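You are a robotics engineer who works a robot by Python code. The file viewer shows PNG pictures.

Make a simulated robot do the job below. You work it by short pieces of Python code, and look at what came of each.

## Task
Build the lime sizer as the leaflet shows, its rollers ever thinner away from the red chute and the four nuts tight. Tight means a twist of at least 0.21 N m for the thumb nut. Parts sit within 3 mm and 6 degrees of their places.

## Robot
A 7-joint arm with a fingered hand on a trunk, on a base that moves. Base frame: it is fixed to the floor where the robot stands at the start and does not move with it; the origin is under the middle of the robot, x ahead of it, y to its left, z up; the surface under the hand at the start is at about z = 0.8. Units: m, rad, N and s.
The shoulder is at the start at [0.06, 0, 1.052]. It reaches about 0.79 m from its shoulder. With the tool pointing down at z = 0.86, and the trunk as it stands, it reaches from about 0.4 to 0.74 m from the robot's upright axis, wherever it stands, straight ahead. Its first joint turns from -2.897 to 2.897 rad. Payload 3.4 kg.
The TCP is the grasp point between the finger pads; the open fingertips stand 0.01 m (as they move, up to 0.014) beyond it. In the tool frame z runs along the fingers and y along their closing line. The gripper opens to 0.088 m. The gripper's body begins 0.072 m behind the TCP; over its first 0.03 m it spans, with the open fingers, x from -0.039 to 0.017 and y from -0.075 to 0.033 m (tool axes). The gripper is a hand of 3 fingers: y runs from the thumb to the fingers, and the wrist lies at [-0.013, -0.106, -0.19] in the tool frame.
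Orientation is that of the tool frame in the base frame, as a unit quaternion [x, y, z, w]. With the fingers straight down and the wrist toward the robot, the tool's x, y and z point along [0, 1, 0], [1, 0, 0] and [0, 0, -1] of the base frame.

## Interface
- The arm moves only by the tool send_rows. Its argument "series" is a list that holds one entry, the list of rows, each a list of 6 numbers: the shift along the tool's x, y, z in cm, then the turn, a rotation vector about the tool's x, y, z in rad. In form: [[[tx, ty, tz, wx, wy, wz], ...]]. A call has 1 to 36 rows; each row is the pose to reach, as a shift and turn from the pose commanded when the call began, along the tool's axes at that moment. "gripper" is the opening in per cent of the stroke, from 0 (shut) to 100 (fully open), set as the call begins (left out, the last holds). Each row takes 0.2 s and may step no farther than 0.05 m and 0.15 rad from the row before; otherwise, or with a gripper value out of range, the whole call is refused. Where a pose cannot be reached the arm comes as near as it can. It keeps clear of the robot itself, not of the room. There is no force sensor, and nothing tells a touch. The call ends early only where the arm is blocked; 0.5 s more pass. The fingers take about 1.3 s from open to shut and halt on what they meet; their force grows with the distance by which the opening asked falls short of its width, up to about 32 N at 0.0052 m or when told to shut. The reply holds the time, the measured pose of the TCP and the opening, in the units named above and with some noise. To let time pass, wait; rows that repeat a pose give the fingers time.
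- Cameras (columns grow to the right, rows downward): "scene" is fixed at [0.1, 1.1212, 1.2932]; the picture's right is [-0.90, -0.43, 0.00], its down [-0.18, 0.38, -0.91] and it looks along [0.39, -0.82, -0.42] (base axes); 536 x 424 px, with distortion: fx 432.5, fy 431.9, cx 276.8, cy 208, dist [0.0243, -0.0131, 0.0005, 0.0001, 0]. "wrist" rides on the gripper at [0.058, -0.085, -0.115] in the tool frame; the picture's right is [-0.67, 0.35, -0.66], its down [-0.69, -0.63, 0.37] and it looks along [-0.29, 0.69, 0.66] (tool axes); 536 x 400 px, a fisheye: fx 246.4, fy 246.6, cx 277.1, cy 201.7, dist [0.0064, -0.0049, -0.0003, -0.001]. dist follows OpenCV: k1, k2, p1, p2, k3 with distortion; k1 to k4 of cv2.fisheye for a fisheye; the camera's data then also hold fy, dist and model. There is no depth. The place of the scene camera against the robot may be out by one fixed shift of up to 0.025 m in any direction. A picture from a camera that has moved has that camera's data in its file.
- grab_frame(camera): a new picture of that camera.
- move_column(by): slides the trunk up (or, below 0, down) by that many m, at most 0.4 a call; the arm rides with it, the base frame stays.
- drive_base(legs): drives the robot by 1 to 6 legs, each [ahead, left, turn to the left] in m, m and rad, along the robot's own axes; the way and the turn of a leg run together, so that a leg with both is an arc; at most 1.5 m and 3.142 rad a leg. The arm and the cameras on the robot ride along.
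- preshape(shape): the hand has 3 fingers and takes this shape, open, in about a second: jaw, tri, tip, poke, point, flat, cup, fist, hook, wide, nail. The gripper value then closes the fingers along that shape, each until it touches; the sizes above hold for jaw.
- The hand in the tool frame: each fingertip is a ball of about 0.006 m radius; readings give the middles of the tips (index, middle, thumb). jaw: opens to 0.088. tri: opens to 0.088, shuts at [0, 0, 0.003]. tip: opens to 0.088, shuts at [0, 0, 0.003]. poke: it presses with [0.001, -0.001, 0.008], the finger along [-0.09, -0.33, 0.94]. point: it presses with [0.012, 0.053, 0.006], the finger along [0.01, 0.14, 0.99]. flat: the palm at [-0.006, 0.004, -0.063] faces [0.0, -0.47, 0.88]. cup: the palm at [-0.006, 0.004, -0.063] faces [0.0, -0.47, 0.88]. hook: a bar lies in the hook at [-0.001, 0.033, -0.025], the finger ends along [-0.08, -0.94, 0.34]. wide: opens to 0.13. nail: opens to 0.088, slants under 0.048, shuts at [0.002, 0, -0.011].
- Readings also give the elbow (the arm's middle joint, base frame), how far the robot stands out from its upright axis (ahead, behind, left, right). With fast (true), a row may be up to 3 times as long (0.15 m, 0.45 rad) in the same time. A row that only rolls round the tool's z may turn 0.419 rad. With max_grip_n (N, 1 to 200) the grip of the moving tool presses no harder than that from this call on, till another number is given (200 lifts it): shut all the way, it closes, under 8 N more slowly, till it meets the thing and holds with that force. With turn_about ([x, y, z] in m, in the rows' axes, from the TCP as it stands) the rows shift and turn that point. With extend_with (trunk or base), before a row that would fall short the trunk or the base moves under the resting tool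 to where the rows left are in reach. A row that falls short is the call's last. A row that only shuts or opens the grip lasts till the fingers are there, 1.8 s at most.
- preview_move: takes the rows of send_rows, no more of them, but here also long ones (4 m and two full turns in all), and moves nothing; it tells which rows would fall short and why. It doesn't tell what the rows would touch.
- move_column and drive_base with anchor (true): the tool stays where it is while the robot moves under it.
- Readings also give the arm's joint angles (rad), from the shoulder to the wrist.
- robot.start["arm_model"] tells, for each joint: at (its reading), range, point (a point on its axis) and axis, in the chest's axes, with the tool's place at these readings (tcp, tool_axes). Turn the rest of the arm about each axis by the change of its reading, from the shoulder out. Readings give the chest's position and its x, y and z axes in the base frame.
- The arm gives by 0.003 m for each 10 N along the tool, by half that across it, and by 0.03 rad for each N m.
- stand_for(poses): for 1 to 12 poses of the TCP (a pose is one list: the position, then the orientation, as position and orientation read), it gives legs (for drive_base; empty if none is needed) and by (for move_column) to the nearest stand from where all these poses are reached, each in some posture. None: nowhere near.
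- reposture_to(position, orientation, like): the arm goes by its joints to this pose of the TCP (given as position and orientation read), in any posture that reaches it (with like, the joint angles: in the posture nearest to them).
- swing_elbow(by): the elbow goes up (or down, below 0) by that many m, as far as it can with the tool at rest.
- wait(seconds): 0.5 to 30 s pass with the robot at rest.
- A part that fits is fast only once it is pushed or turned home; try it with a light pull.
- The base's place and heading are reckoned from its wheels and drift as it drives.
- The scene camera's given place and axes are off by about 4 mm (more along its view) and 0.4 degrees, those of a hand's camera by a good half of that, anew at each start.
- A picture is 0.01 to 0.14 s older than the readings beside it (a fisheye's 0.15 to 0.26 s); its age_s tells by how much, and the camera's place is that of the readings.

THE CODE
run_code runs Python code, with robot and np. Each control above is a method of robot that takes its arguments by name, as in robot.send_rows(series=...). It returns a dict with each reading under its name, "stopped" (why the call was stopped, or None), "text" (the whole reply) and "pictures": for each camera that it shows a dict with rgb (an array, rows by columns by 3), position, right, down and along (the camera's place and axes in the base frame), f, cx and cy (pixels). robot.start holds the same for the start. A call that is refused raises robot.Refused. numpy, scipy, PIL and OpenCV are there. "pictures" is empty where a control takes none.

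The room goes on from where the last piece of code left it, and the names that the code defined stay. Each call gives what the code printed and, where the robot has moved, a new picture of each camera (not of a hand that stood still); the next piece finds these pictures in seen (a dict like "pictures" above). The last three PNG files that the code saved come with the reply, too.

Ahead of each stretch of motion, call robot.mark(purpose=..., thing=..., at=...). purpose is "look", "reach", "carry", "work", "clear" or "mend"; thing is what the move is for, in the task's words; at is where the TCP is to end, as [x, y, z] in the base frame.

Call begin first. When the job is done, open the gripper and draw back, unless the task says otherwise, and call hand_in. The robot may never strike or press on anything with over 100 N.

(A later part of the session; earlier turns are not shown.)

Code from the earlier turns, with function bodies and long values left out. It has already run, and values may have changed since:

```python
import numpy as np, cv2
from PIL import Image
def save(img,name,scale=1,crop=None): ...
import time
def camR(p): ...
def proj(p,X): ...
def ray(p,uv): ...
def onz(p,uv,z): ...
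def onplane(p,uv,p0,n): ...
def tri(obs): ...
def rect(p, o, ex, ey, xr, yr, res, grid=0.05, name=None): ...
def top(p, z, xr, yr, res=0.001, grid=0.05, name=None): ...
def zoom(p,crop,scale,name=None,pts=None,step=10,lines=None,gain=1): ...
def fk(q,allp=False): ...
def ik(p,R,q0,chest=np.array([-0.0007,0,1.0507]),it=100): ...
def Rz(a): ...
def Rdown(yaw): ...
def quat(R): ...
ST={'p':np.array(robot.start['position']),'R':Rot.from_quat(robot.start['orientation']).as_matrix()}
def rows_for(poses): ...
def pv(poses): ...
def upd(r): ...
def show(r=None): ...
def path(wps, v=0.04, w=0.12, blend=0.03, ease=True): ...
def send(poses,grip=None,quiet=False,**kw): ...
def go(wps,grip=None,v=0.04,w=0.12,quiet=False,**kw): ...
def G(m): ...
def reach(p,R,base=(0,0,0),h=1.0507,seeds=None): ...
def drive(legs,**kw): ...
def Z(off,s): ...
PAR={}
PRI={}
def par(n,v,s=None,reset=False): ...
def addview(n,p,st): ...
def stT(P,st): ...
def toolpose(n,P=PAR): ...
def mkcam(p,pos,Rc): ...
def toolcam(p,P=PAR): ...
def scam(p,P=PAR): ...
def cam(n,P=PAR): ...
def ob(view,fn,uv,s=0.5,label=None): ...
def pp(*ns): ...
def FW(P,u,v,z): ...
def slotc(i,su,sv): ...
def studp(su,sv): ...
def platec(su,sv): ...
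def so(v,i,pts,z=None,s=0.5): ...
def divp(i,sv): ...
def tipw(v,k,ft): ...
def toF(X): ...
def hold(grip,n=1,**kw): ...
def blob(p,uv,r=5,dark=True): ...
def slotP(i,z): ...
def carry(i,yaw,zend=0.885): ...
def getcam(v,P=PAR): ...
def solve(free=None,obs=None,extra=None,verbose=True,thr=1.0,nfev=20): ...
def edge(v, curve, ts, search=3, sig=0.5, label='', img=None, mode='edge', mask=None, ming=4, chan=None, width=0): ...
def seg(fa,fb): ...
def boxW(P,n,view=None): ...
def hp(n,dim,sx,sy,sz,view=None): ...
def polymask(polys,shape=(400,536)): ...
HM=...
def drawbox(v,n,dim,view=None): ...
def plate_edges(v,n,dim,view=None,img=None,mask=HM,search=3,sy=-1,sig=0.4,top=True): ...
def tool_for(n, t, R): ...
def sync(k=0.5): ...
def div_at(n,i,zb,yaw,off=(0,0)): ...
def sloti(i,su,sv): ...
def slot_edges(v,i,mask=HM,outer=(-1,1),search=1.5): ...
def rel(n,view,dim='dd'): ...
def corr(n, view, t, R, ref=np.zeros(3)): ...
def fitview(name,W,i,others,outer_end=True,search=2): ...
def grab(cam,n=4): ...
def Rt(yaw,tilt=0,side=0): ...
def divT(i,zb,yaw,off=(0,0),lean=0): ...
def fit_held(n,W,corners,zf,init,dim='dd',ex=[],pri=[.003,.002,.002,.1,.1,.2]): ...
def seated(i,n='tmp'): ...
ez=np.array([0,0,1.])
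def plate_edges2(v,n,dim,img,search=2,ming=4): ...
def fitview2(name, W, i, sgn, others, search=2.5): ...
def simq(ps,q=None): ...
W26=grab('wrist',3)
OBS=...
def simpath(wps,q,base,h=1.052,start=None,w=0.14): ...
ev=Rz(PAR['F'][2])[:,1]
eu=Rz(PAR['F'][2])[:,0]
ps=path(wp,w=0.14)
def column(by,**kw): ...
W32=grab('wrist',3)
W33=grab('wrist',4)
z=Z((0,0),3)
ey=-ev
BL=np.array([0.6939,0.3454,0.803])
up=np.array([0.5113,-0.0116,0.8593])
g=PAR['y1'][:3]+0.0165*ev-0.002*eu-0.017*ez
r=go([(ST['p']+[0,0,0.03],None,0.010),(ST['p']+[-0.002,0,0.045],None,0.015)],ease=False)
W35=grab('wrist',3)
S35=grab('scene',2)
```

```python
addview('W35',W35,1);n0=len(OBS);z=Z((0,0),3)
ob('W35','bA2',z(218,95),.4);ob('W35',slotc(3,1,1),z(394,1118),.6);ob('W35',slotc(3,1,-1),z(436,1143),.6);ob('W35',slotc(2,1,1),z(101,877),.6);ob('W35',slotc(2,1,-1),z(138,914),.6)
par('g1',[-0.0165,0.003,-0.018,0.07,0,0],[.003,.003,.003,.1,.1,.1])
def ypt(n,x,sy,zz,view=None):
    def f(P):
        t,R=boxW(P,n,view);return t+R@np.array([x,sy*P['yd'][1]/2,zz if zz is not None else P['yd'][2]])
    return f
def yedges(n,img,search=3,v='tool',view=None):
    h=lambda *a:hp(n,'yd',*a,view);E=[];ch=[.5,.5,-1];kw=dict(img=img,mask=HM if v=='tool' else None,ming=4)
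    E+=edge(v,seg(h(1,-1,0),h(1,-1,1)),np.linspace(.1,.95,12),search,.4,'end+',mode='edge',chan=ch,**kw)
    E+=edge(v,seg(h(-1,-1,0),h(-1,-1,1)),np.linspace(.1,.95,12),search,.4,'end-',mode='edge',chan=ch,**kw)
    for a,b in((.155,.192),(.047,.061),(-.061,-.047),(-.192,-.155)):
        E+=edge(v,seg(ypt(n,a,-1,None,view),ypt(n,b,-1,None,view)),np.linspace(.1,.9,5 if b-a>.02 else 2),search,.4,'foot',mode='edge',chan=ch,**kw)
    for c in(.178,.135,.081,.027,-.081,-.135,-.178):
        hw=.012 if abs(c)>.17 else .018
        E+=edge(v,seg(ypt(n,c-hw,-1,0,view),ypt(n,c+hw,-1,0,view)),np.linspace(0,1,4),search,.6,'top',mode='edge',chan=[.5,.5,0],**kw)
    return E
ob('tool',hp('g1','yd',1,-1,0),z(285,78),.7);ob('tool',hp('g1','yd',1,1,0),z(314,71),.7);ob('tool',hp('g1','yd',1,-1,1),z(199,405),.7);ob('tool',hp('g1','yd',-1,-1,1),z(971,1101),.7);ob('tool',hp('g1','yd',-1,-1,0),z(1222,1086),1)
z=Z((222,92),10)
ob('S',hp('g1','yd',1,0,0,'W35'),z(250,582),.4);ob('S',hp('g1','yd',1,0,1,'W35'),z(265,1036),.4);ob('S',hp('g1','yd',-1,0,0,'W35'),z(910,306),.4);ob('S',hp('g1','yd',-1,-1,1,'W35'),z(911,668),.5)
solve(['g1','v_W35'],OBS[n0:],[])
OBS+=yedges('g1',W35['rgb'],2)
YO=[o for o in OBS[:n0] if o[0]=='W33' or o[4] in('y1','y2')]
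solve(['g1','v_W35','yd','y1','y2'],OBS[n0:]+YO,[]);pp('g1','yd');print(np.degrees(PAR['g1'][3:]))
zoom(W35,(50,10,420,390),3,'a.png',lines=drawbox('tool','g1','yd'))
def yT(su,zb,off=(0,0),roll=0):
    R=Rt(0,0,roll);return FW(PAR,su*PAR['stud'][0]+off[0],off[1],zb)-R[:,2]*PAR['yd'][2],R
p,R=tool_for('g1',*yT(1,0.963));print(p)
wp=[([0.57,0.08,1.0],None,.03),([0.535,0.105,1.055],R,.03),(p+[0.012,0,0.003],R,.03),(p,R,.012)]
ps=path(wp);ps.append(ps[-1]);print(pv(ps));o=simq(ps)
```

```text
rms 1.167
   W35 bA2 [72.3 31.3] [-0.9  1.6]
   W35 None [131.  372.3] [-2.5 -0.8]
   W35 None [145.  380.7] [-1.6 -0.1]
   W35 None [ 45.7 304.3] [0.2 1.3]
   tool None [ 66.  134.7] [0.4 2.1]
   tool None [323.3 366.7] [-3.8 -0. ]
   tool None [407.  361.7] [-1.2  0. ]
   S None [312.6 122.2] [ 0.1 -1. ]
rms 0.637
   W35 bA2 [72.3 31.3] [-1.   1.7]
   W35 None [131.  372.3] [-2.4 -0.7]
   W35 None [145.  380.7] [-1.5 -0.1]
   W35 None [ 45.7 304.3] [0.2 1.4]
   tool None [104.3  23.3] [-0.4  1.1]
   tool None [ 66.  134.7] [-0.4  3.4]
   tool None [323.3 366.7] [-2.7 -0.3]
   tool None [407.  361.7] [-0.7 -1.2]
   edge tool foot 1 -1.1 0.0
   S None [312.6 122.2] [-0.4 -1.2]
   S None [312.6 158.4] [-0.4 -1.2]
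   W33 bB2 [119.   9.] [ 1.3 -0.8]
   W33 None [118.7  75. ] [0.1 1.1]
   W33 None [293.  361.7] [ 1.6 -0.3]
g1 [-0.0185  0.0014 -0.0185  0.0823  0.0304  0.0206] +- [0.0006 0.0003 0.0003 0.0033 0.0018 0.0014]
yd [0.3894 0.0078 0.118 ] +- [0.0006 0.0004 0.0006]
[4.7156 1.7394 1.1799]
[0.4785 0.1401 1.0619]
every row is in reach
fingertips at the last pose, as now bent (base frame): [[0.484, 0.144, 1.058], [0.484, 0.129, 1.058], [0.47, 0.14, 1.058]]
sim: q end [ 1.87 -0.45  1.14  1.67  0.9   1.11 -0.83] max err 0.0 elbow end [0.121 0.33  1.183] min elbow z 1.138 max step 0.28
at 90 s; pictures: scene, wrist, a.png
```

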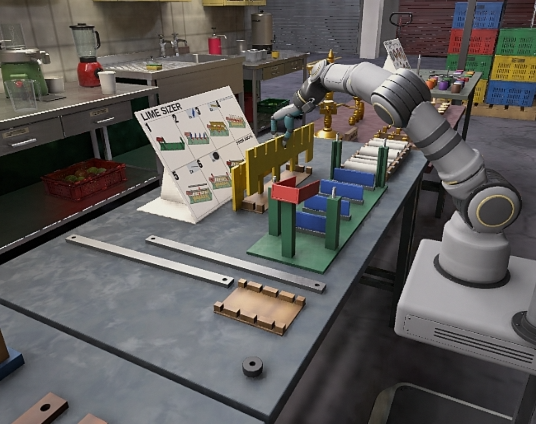

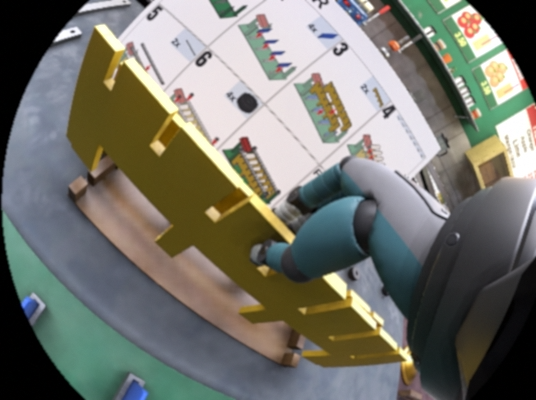

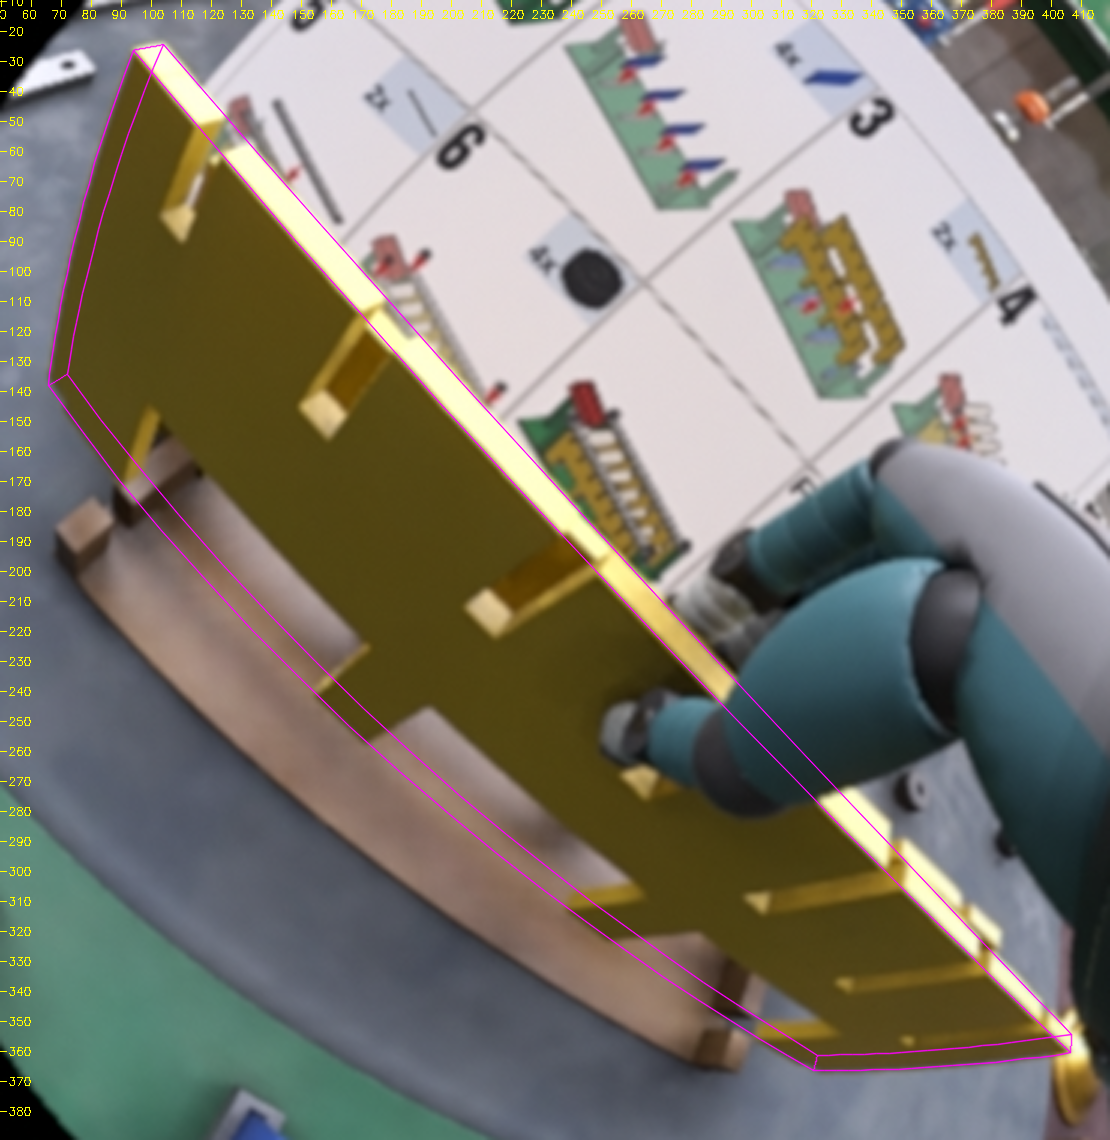

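```python
t,R_=boxW(PAR,'g1');c=toolcam(W35)
a=rect(c,t-0.004*R_[:,1],R_[:,0],R_[:,2],(0.21,-0.21),(-0.02,0.14),0.0003,0.01)
t,R_=boxW(PAR,'g1','W35');c=scam(S35)
b=rect(c,t-0.004*R_[:,1],R_[:,0],R_[:,2],(0.21,-0.21),(-0.02,0.14),0.0003,0.01)
Image.fromarray(np.vstack([a,b])).save('a.png')
```

```text
at 90 s; pictures: a.png
```

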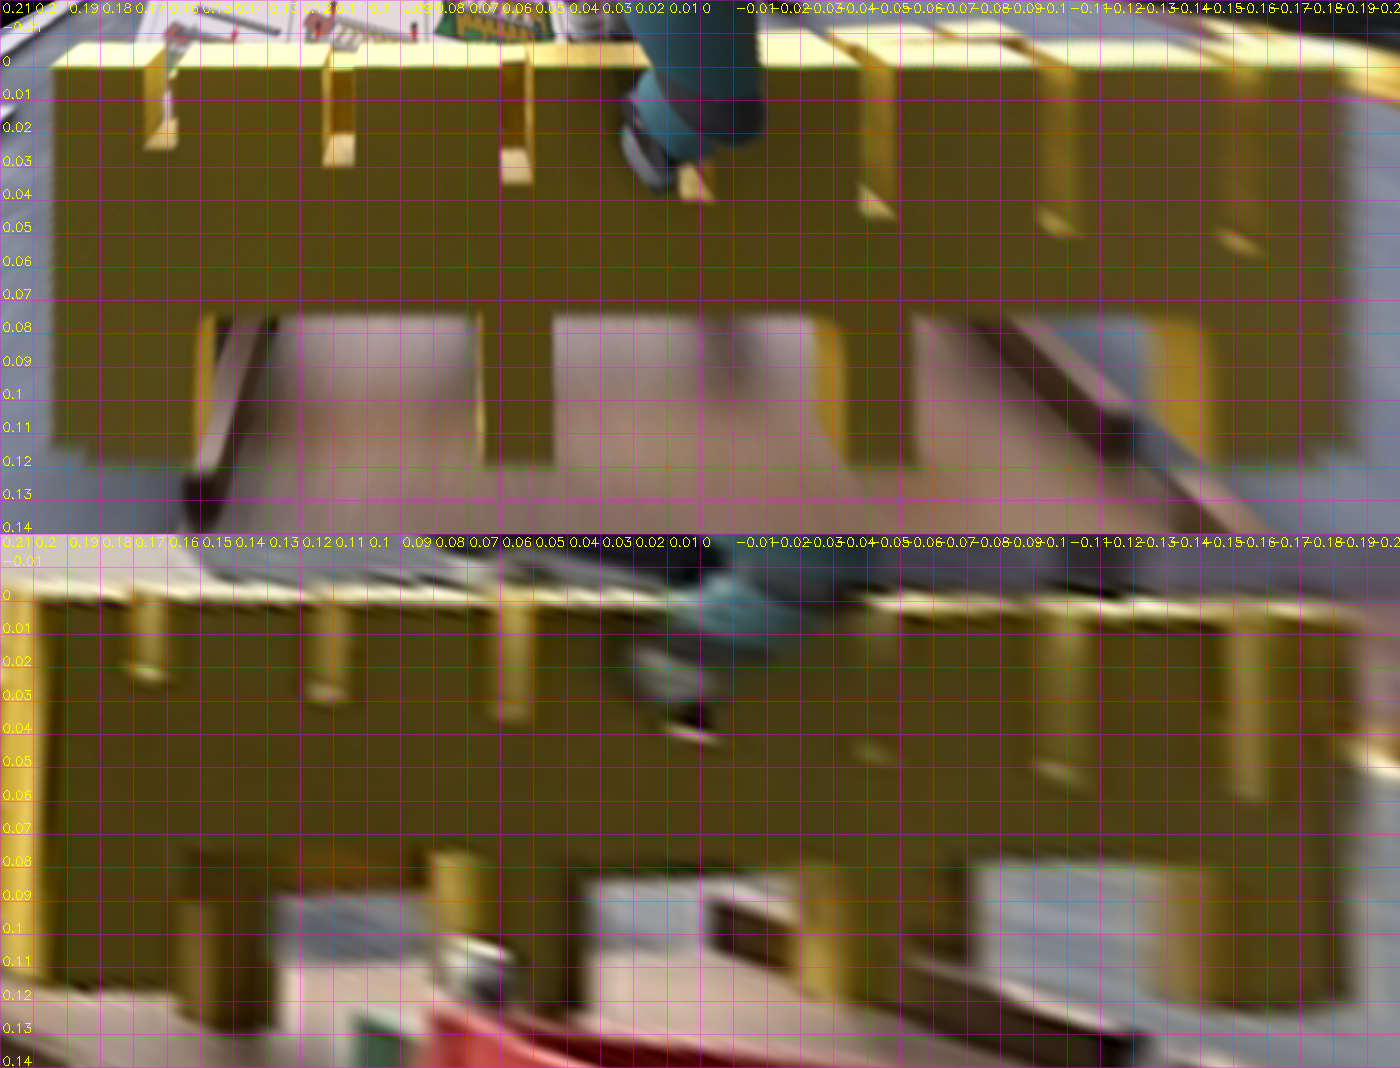

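```python
def yedges(n,img,search=3,v='tool',view=None):
    h=lambda *a:hp(n,'yd',*a,view);E=[];ch=[.5,.5,-1];kw=dict(img=img,mask=HM if v=='tool' else None,ming=4)
    E+=edge(v,seg(h(1,-1,0),h(1,-1,1)),np.linspace(.1,.9,12),search,.4,'end+',mode='edge',chan=ch,**kw)
    E+=edge(v,seg(h(-1,-1,0),h(-1,-1,1)),np.linspace(.1,.9,12),search,.4,'end-',mode='edge',chan=ch,**kw)
    for a,b in((.155,.181),(.047,.061),(-.061,-.047),(-.181,-.157)):
        E+=edge(v,seg(ypt(n,a,-1,None,view),ypt(n,b,-1,None,view)),np.linspace(.1,.9,4 if b-a>.02 else 2),search,.4,'foot',mode='edge',chan=ch,**kw)
    for c in(-.1,0,.105):
        E+=edge(v,seg(ypt(n,c-.025,-1,0.0745,view),ypt(n,c+.025,-1,0.0745,view)),np.linspace(0,1,5),search,.6,'window',mode='edge',chan=ch,**kw)
    for c in(.178,.135,.081,.027,-.081,-.135,-.178):
        hw=.010 if abs(c)>.17 else .018
        E+=edge(v,seg(ypt(n,c-hw,-1,0,view),ypt(n,c+hw,-1,0,view)),np.linspace(0,1,4),search,.6,'top',mode='edge',chan=[.5,.5,0],**kw)
    return E
del OBS[n0:]
E=yedges('g1',W35['rgb'],2);solve(['g1','yd','y1','y2'],E+YO,[],thr=2);pp('g1','yd')
p,R=tool_for('g1',*yT(1,0.963));print(p)
wp=[([0.57,0.08,1.0],None,.03),([0.535,0.105,1.055],R,.03),(p+[0.012,0,0.003],R,.03),(p,R,.010)]
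ps=path(wp);ps.append(ps[-1])
r=send(ps);print(r['fingertips'])
W36=grab('wrist',3);S36=grab('scene',2)
zoom(W36,(30,10,420,400),3,'a.png',lines=drawbox('tool','g1','yd'));zoom(S36,(255,62,395,222),9,'b.png')
```

```text
rms 0.357
g1 [-0.0179  0.0014 -0.0183  0.083   0.0285  0.0216] +- [0.0008 0.0005 0.0004 0.0036 0.0024 0.0017]
yd [0.3892 0.0072 0.1188] +- [0.0006 0.0005 0.0005]
[0.4785 0.1396 1.0629]
t 92.3 stopped None pos [0.4776, 0.1381, 1.0633] cmd [0.4785 0.1396 1.0629] dp mm [-0.9 -1.5  0.4] drot deg [ 0.09 -0.3  -0.18] gap 0.0009 
 q [1.902, -0.457, 1.155, 1.663, 0.922, 1.121, -0.843] base [0.0005, 0.2428, -0.007] chest [0.0005, 0.2441, 0.9422]
[[0.0049, 0.0059, 0.0035], [-0.0089, 0.006, 0.0029], [0.0, -0.0085, 0.0022]]
at 92 s; pictures: scene, wrist, a.png, b.png
```

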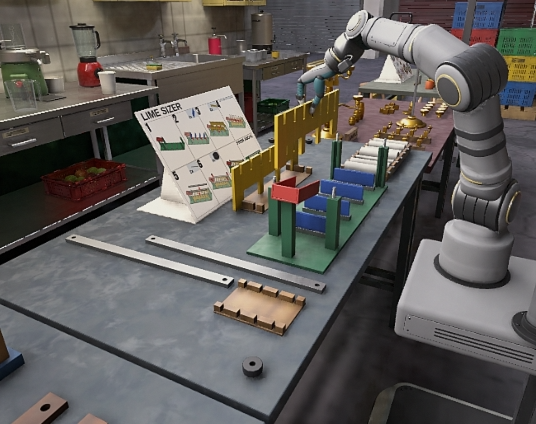

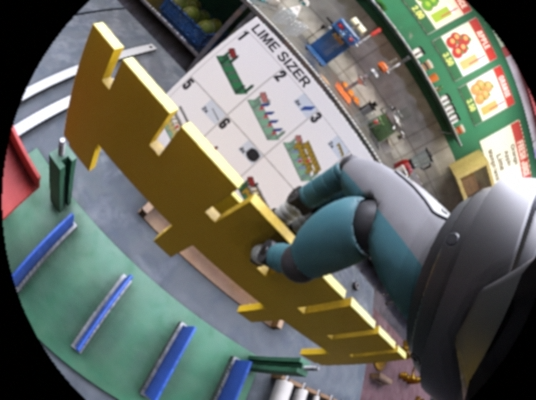

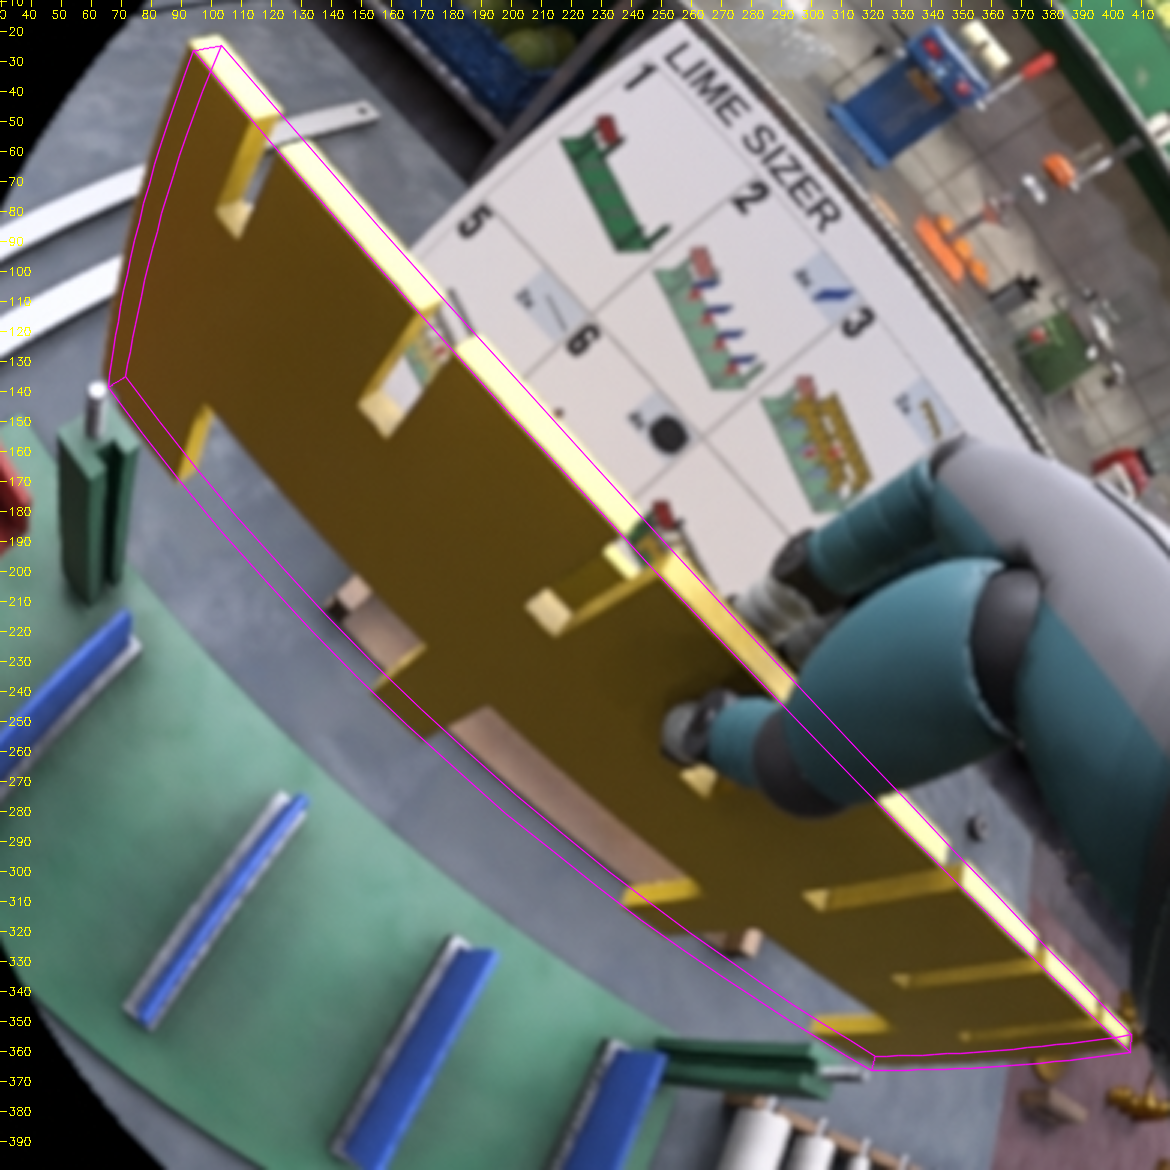

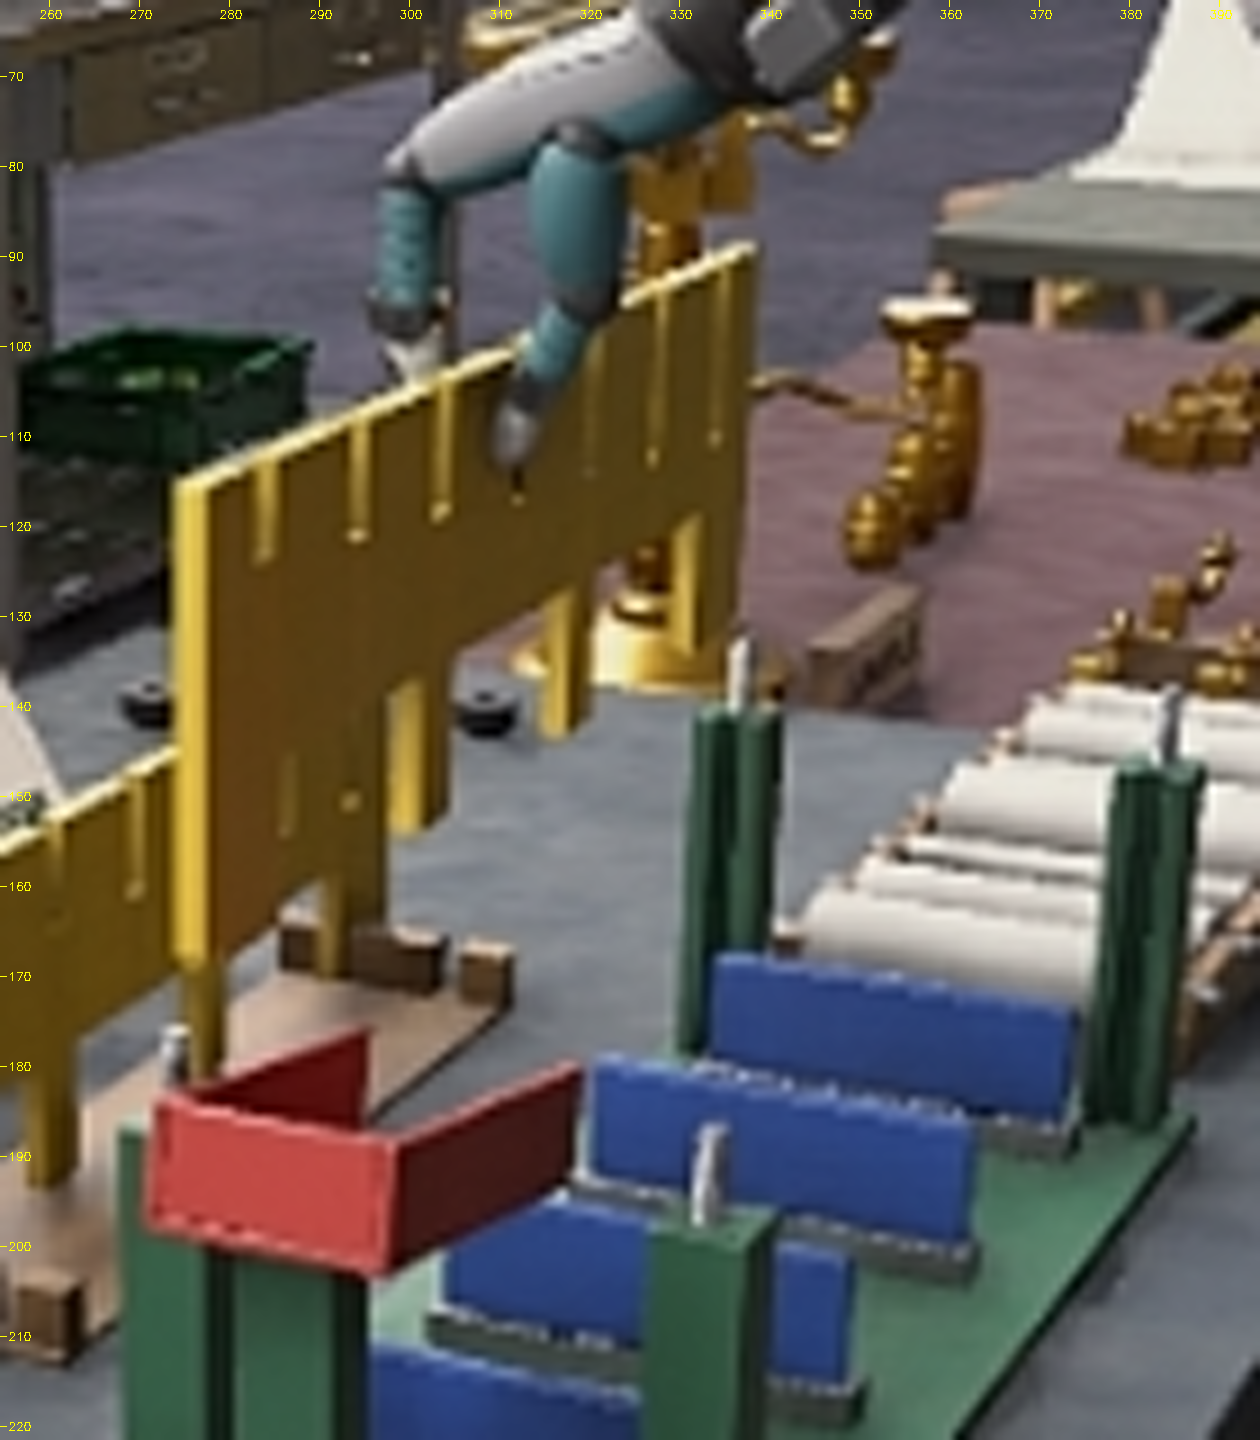

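```python
par('post',[0.012,0.188,0.212,0.926,0.0045],[.001,.001,.001,.002,.001])
def postp(su,sv,a,b,zz=None):
    # a: -1,1 outer edges; -.5,.5 groove edges; b: 0 inner face, 1 outer face
    def f(P):
        q=P['post'];du=a*q[0] if abs(a)==1 else np.sign(a)*q[4]
        return FW(P,su*P['stud'][0]+du,sv*(q[2] if b else q[1]),q[3] if zz is None else zz)
    return f
def post_lines(v,posts):
    c=getcam(v);L=[];t=np.linspace(0,1,12)
    for su,sv in posts:
        P_=lambda *a:postp(su,sv,*a)
        for a in(-1,-.5,.5,1):L.append(proj(c,seg(P_(a,0),P_(a,0,0.81))(PAR,t)))
        L.append(proj(c,np.array([P_(*k)(PAR) for k in((-.5,0),(-1,0),(-1,1),(1,1),(1,0),(.5,0))])))
        s=studp(su,sv)(PAR);L.append(proj(c,np.array([s,s-0.025*ez])))
    return L
def post_edges(v,su,sv,zr=(0.83,0.92),search=1.5,mask=HM,which=(-1,-.5,.5,1),back=True,sig=.5):
    E=[];c=getcam(v);cu=toF(c['position'])[0]-su*PAR['stud'][0];P_=lambda *a:postp(su,sv,*a);t=np.linspace(0,1,12)
    for a in which:E+=edge(v,seg(P_(a,0,zr[0]),P_(a,0,zr[1])),t,search,sig,'post%d%d %s'%(su,sv,a),mask=mask,ming=3)
    if back and abs(cu)>0.04:
        a=np.sign(cu);E+=edge(v,seg(P_(a,1,zr[0]),P_(a,1,zr[1])),t,search,sig,'postb%d%d'%(su,sv),mask=mask,ming=3)
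    return E
addview('W36',W36,1);n0=len(OBS)
zoom(W36,(35,115,105,225),9,'a.png',lines=post_lines('W36',[(1,1)]));zoom(W36,(230,335,350,395),10,'b.png',lines=post_lines('W36',[(1,-1)]))
zoom(W26,(160,40,340,200),6,'c.png',lines=post_lines('W26',[(1,-1)]))
```

```text
at 92 s; pictures: a.png, b.png, c.png
```

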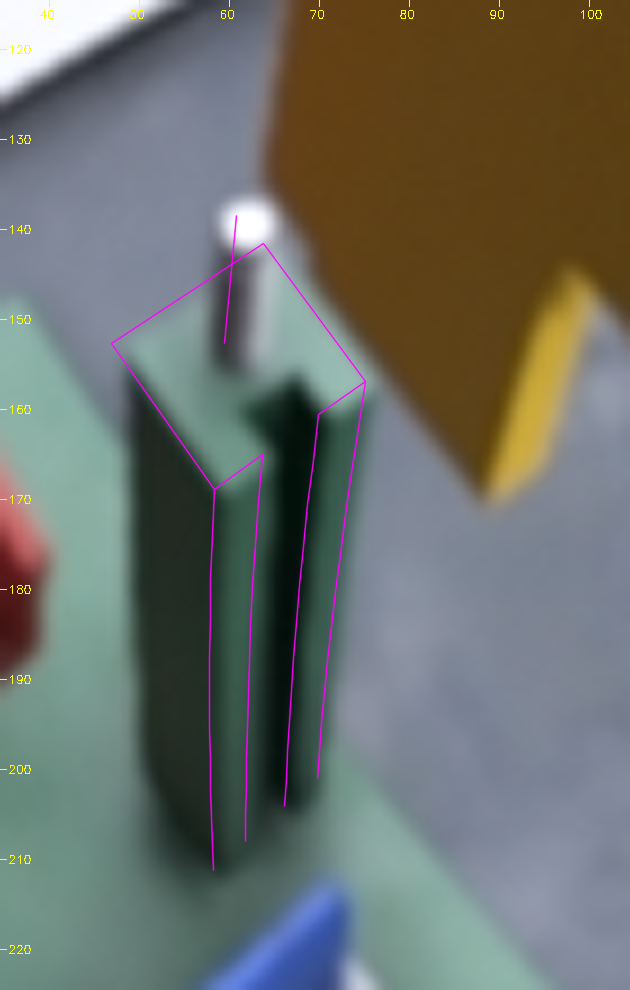

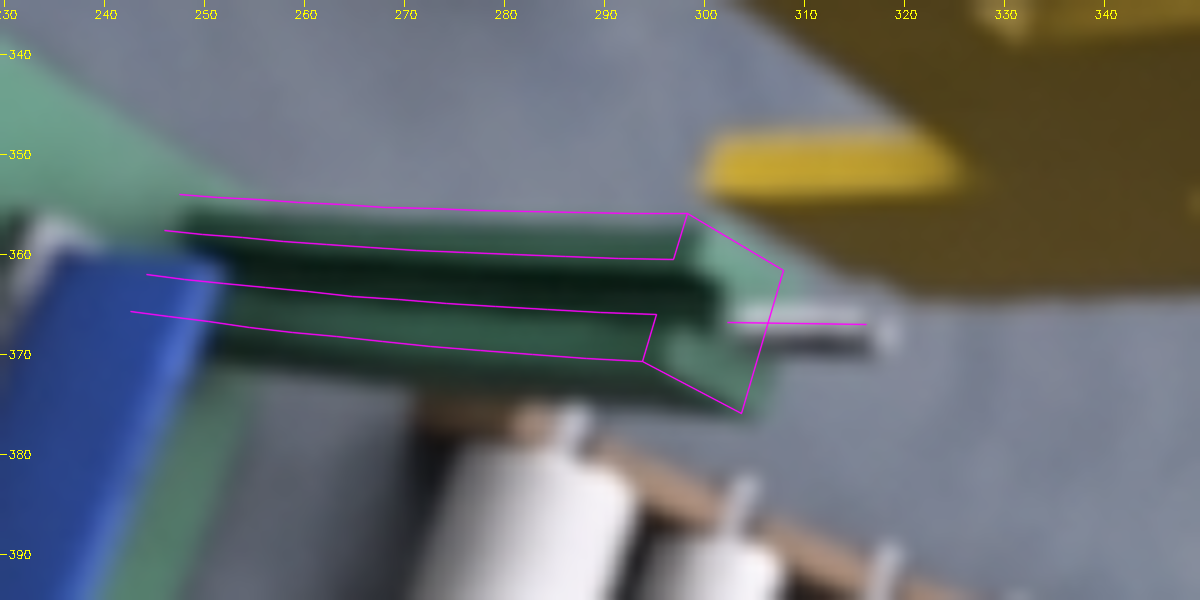

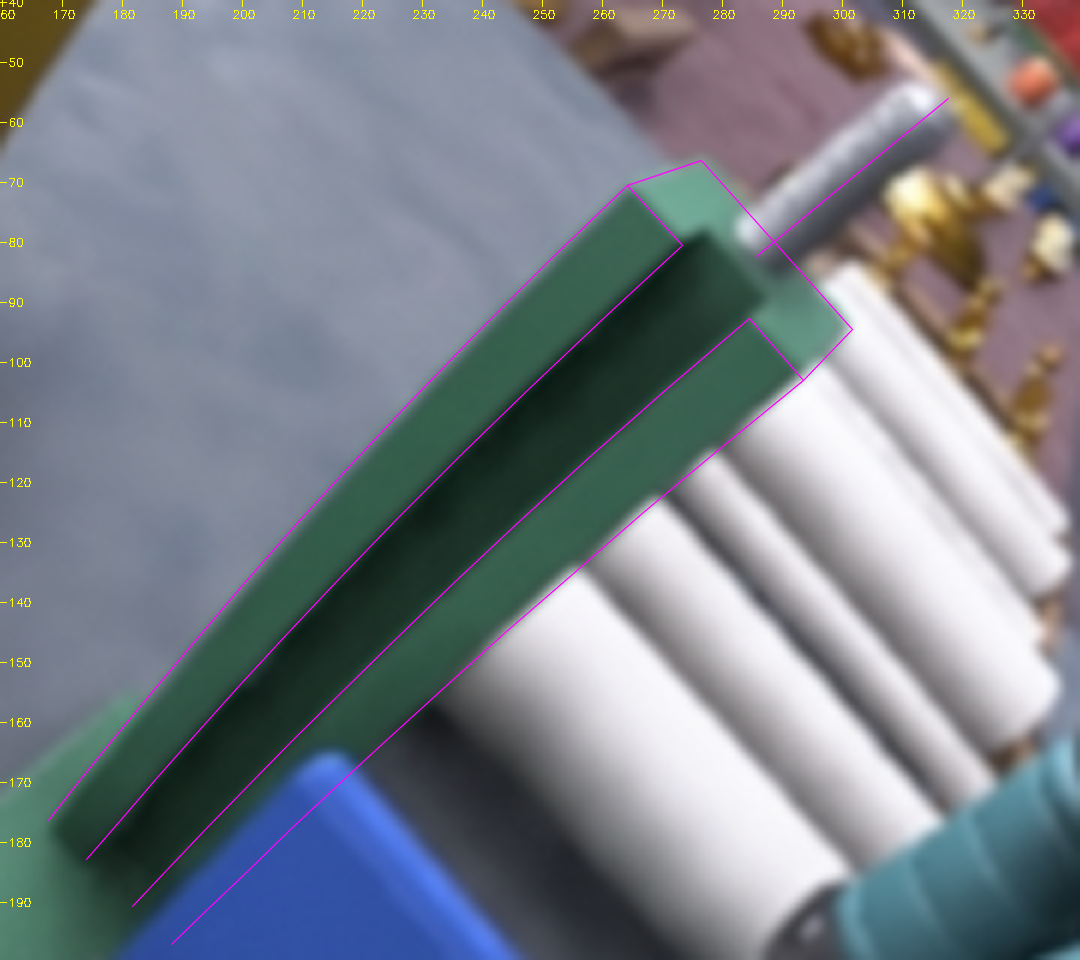

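```python
z=Z((35,115),9);ob('W36',studp(1,1),z(248,222),.3,'stud');ob('W36',postp(1,1,-1,0),z(231,493),.6,'pc');ob('W36',postp(1,1,-1,1),z(126,358),.6,'pc');ob('W36',postp(1,1,1,0),z(379,390),.6,'pc')
z=Z((230,335),10);ob('W36',studp(1,-1),z(886,333),.4,'stud');ob('W36',postp(1,-1,1,0),z(702,222),.7,'pc');ob('W36',postp(1,-1,-1,0),z(660,368),.7,'pc')
z=Z((30,10),3);ob('W36','bB2',z(363,111),.5);ob('W36',slotc(2,-1,1),z(124,1009),.7);ob('W36',slotc(2,1,1),z(282,791),.7);ob('W36',slotc(3,1,1),z(457,935),.7);ob('W36',slotc(1,1,-1),z(143,648),.7)
solve(['v_W36'],OBS[n0:],[])
OBS+=post_edges('W36',1,1)+post_edges('W36',1,-1)
OBS+=post_edges('W26',1,-1,(0.84,0.92))+post_edges('W21',1,-1)+post_edges('W7',-1,1)+post_edges('W14',-1,1,(0.84,0.92))+post_edges('W1',1,1)+post_edges('W1',-1,-1)
z=Z((160,40),6);ob('W26',postp(1,-1,1,0),z(628,185),.6,'pc');ob('W26',postp(1,-1,-1,0),z(803,376),.6,'pc');ob('W26',postp(1,-1,.5,0),z(682,244),.6,'pc');ob('W26',postp(1,-1,-.5,0),z(748,316),.6,'pc');ob('W26',studp(1,-1),z(938,100),1,'stud')
par('g2',PAR['g1'],[.001,.001,.001,.05,.05,.05])
for it in range(2):
    E=yedges('g2',W36['rgb'],3-it);solve(['g2'],E,[],verbose=False)
OBS+=E
z=Z((255,62),9)
ob('S',hp('g2','yd',1,0,0,'W36'),z(190,481),.4,'g2');ob('S',hp('g2','yd',-1,0,0,'W36'),z(746,245),.4,'g2');ob('S',ypt('g2',0.1946,0,0.115,'W36'),z(192,966),.5,'g2')
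t0=time.time()
big=['he','sc','F','slot','slotv','stud','post','yd','g2','y1','y2','st0']+['v_'+v for v in('W0','W1','W2','W7','W14','W21','W26','W33','W36')]
solve(big,[o for o in OBS if o[0] in('S','W0','W1','W2','W7','W14','W21','W26','W33','W36') or any(o is e for e in E)],[],thr=1.6);print(time.time()-t0)
pp('he','F','stud','post','yd','g2','v_W36');print(np.degrees(PAR['g2'][3:]));print(rel('g2','W36','yd'))
```

```text
rms 0.378
rms 0.292
   W21 None [279.2 311.2] [1.3 1.7]
   W26 None [283.8 313.1] [-1.3  1.3]
4.30878210067749
he [ 0.0017 -0.003  -0.003   0.0031 -0.0058  0.0017] +- [0.0003 0.0003 0.0004 0.001  0.0009 0.0009]
F [ 0.4081  0.1239 -0.0309] +- [0.0002 0.0003 0.0007]
stud [0.0702 0.2034 0.9512] +- [0.0001 0.0003 0.0004]
post [0.0117 0.1882 0.211  0.9265 0.0044] +- [0.0001 0.0004 0.0005 0.0005 0.0001]
yd [0.3893 0.0072 0.1184] +- [0.0007 0.0005 0.0005]
g2 [-0.0183  0.0016 -0.0181  0.0827  0.0428  0.0089] +- [0.0005 0.0004 0.0004 0.003  0.0018 0.0015]
v_W36 [ 0.0002  0.0014 -0.0006  0.0014  0.      0.0015] +- [0.0003 0.0004 0.0004 0.0012 0.0012 0.0009]
[4.7379 2.4534 0.5104]
[[ 0.0753 -0.1925  0.9596]
 [ 0.07    0.1966  0.9653]
 [ 0.0745 -0.1943  1.078 ]
 [ 0.0692  0.1949  1.0837]]
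at 92 s; pictures: none, as the robot has not moved
```

```python
p,R=corr('g2','W36',*yT(1,0.9275))
print(p-ST['p'])
r=send([(p+dz*ez,R) for dz in(0.032,0.027,0.019,0.011,0.005,0.001,0,0)]);print(r['fingertips'])
def yview(nm,gn,g0,su,zr=(0.83,0.92)):
    W=grab('wrist',3);S=grab('scene',2);addview(nm,W,ST.get('st',1))
    PRI['v_'+nm]=(np.zeros(6),np.array([.001]*3+[.002]*3))
    for it,s in enumerate((3,2,1.5)):
        E=post_edges(nm,su,1,zr,search=s,which=(-1,1),back=True)+post_edges(nm,su,-1,zr,search=s,which=(-1,1),back=False)
        if it: E+=post_edges(nm,su,1,zr,search=s,which=(-.5,.5),back=False)+post_edges(nm,su,-1,zr,search=s,which=(-.5,.5),back=False)
        for sv in(1,):
            E+=edge(nm,seg(postp(su,sv,-1,0),postp(su,sv,-1,1)),np.linspace(.2,.8,5),s,.4,'ptop',ming=3)
        E+=edge(nm,seg(postp(su,-1,-1,0),postp(su,-1,-.5,0)),[.3,.7],s,.4,'ptop-',ming=3)
        solve(['v_'+nm],E,[],verbose=it==2)
    par(gn,PAR[g0],[.001,.001,.001,.05,.05,.05],reset=True)
    for it in range(3):
        E=yedges(gn,W['rgb'],4-it);solve([gn],E,[],verbose=it==2)
    print(gn,PAR[gn][:3]*1000,np.degrees(PAR[gn][3:]),PAR['v_'+nm]);print(rel(gn,nm,'yd'))
    return W,S
W37,S37=yview('W37','g3','g2',1)
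L=post_lines('W37',[(1,1),(1,-1)])+drawbox('tool','g3','yd')
a=zoom(W37,(35,100,115,210),8,lines=L);b=zoom(W37,(35,100,115,210),8);Image.fromarray(np.hstack([a,b])).save('a.png')
a=zoom(W37,(240,330,360,390),10,lines=L);b=zoom(W37,(240,330,360,390),10);Image.fromarray(np.vstack([a,b])).save('b.png')
zoom(S37,(255,82,365,212),10,'c.png',lines=drawbox('S','g3','yd','W37'))
```

```text
[-0.0015 -0.0005 -0.0352]
t 93.9 stopped None pos [0.4778, 0.1379, 1.0267] cmd [0.477  0.139  1.0277] dp mm [ 0.8 -1.1 -1. ] drot deg [0.05 0.01 0.07] gap 0.0009 
 q [1.871, -0.487, 1.159, 1.784, 0.958, 1.037, -0.904] base [0.0005, 0.2429, -0.007] chest [-0.0, 0.2453, 0.9432]
[[0.0049, 0.0059, 0.0035], [-0.0089, 0.006, 0.0029], [0.0, -0.0085, 0.0022]]
rms 0.304
rms 0.524
   edge tool foot 3 0.71 0.87
   edge tool window 5 1.09 0.23
g3 [-18.2108   1.6409 -17.8629] [4.9519 2.603  0.5486] [-0.0007  0.0003 -0.0003 -0.0002  0.0003  0.0003]
[[ 0.0689 -0.1942  0.9253]
 [ 0.0677  0.195   0.927 ]
 [ 0.0702 -0.1947  1.0437]
 [ 0.0689  0.1946  1.0454]]
at 94 s; pictures: scene, wrist, a.png, b.png, c.png
```

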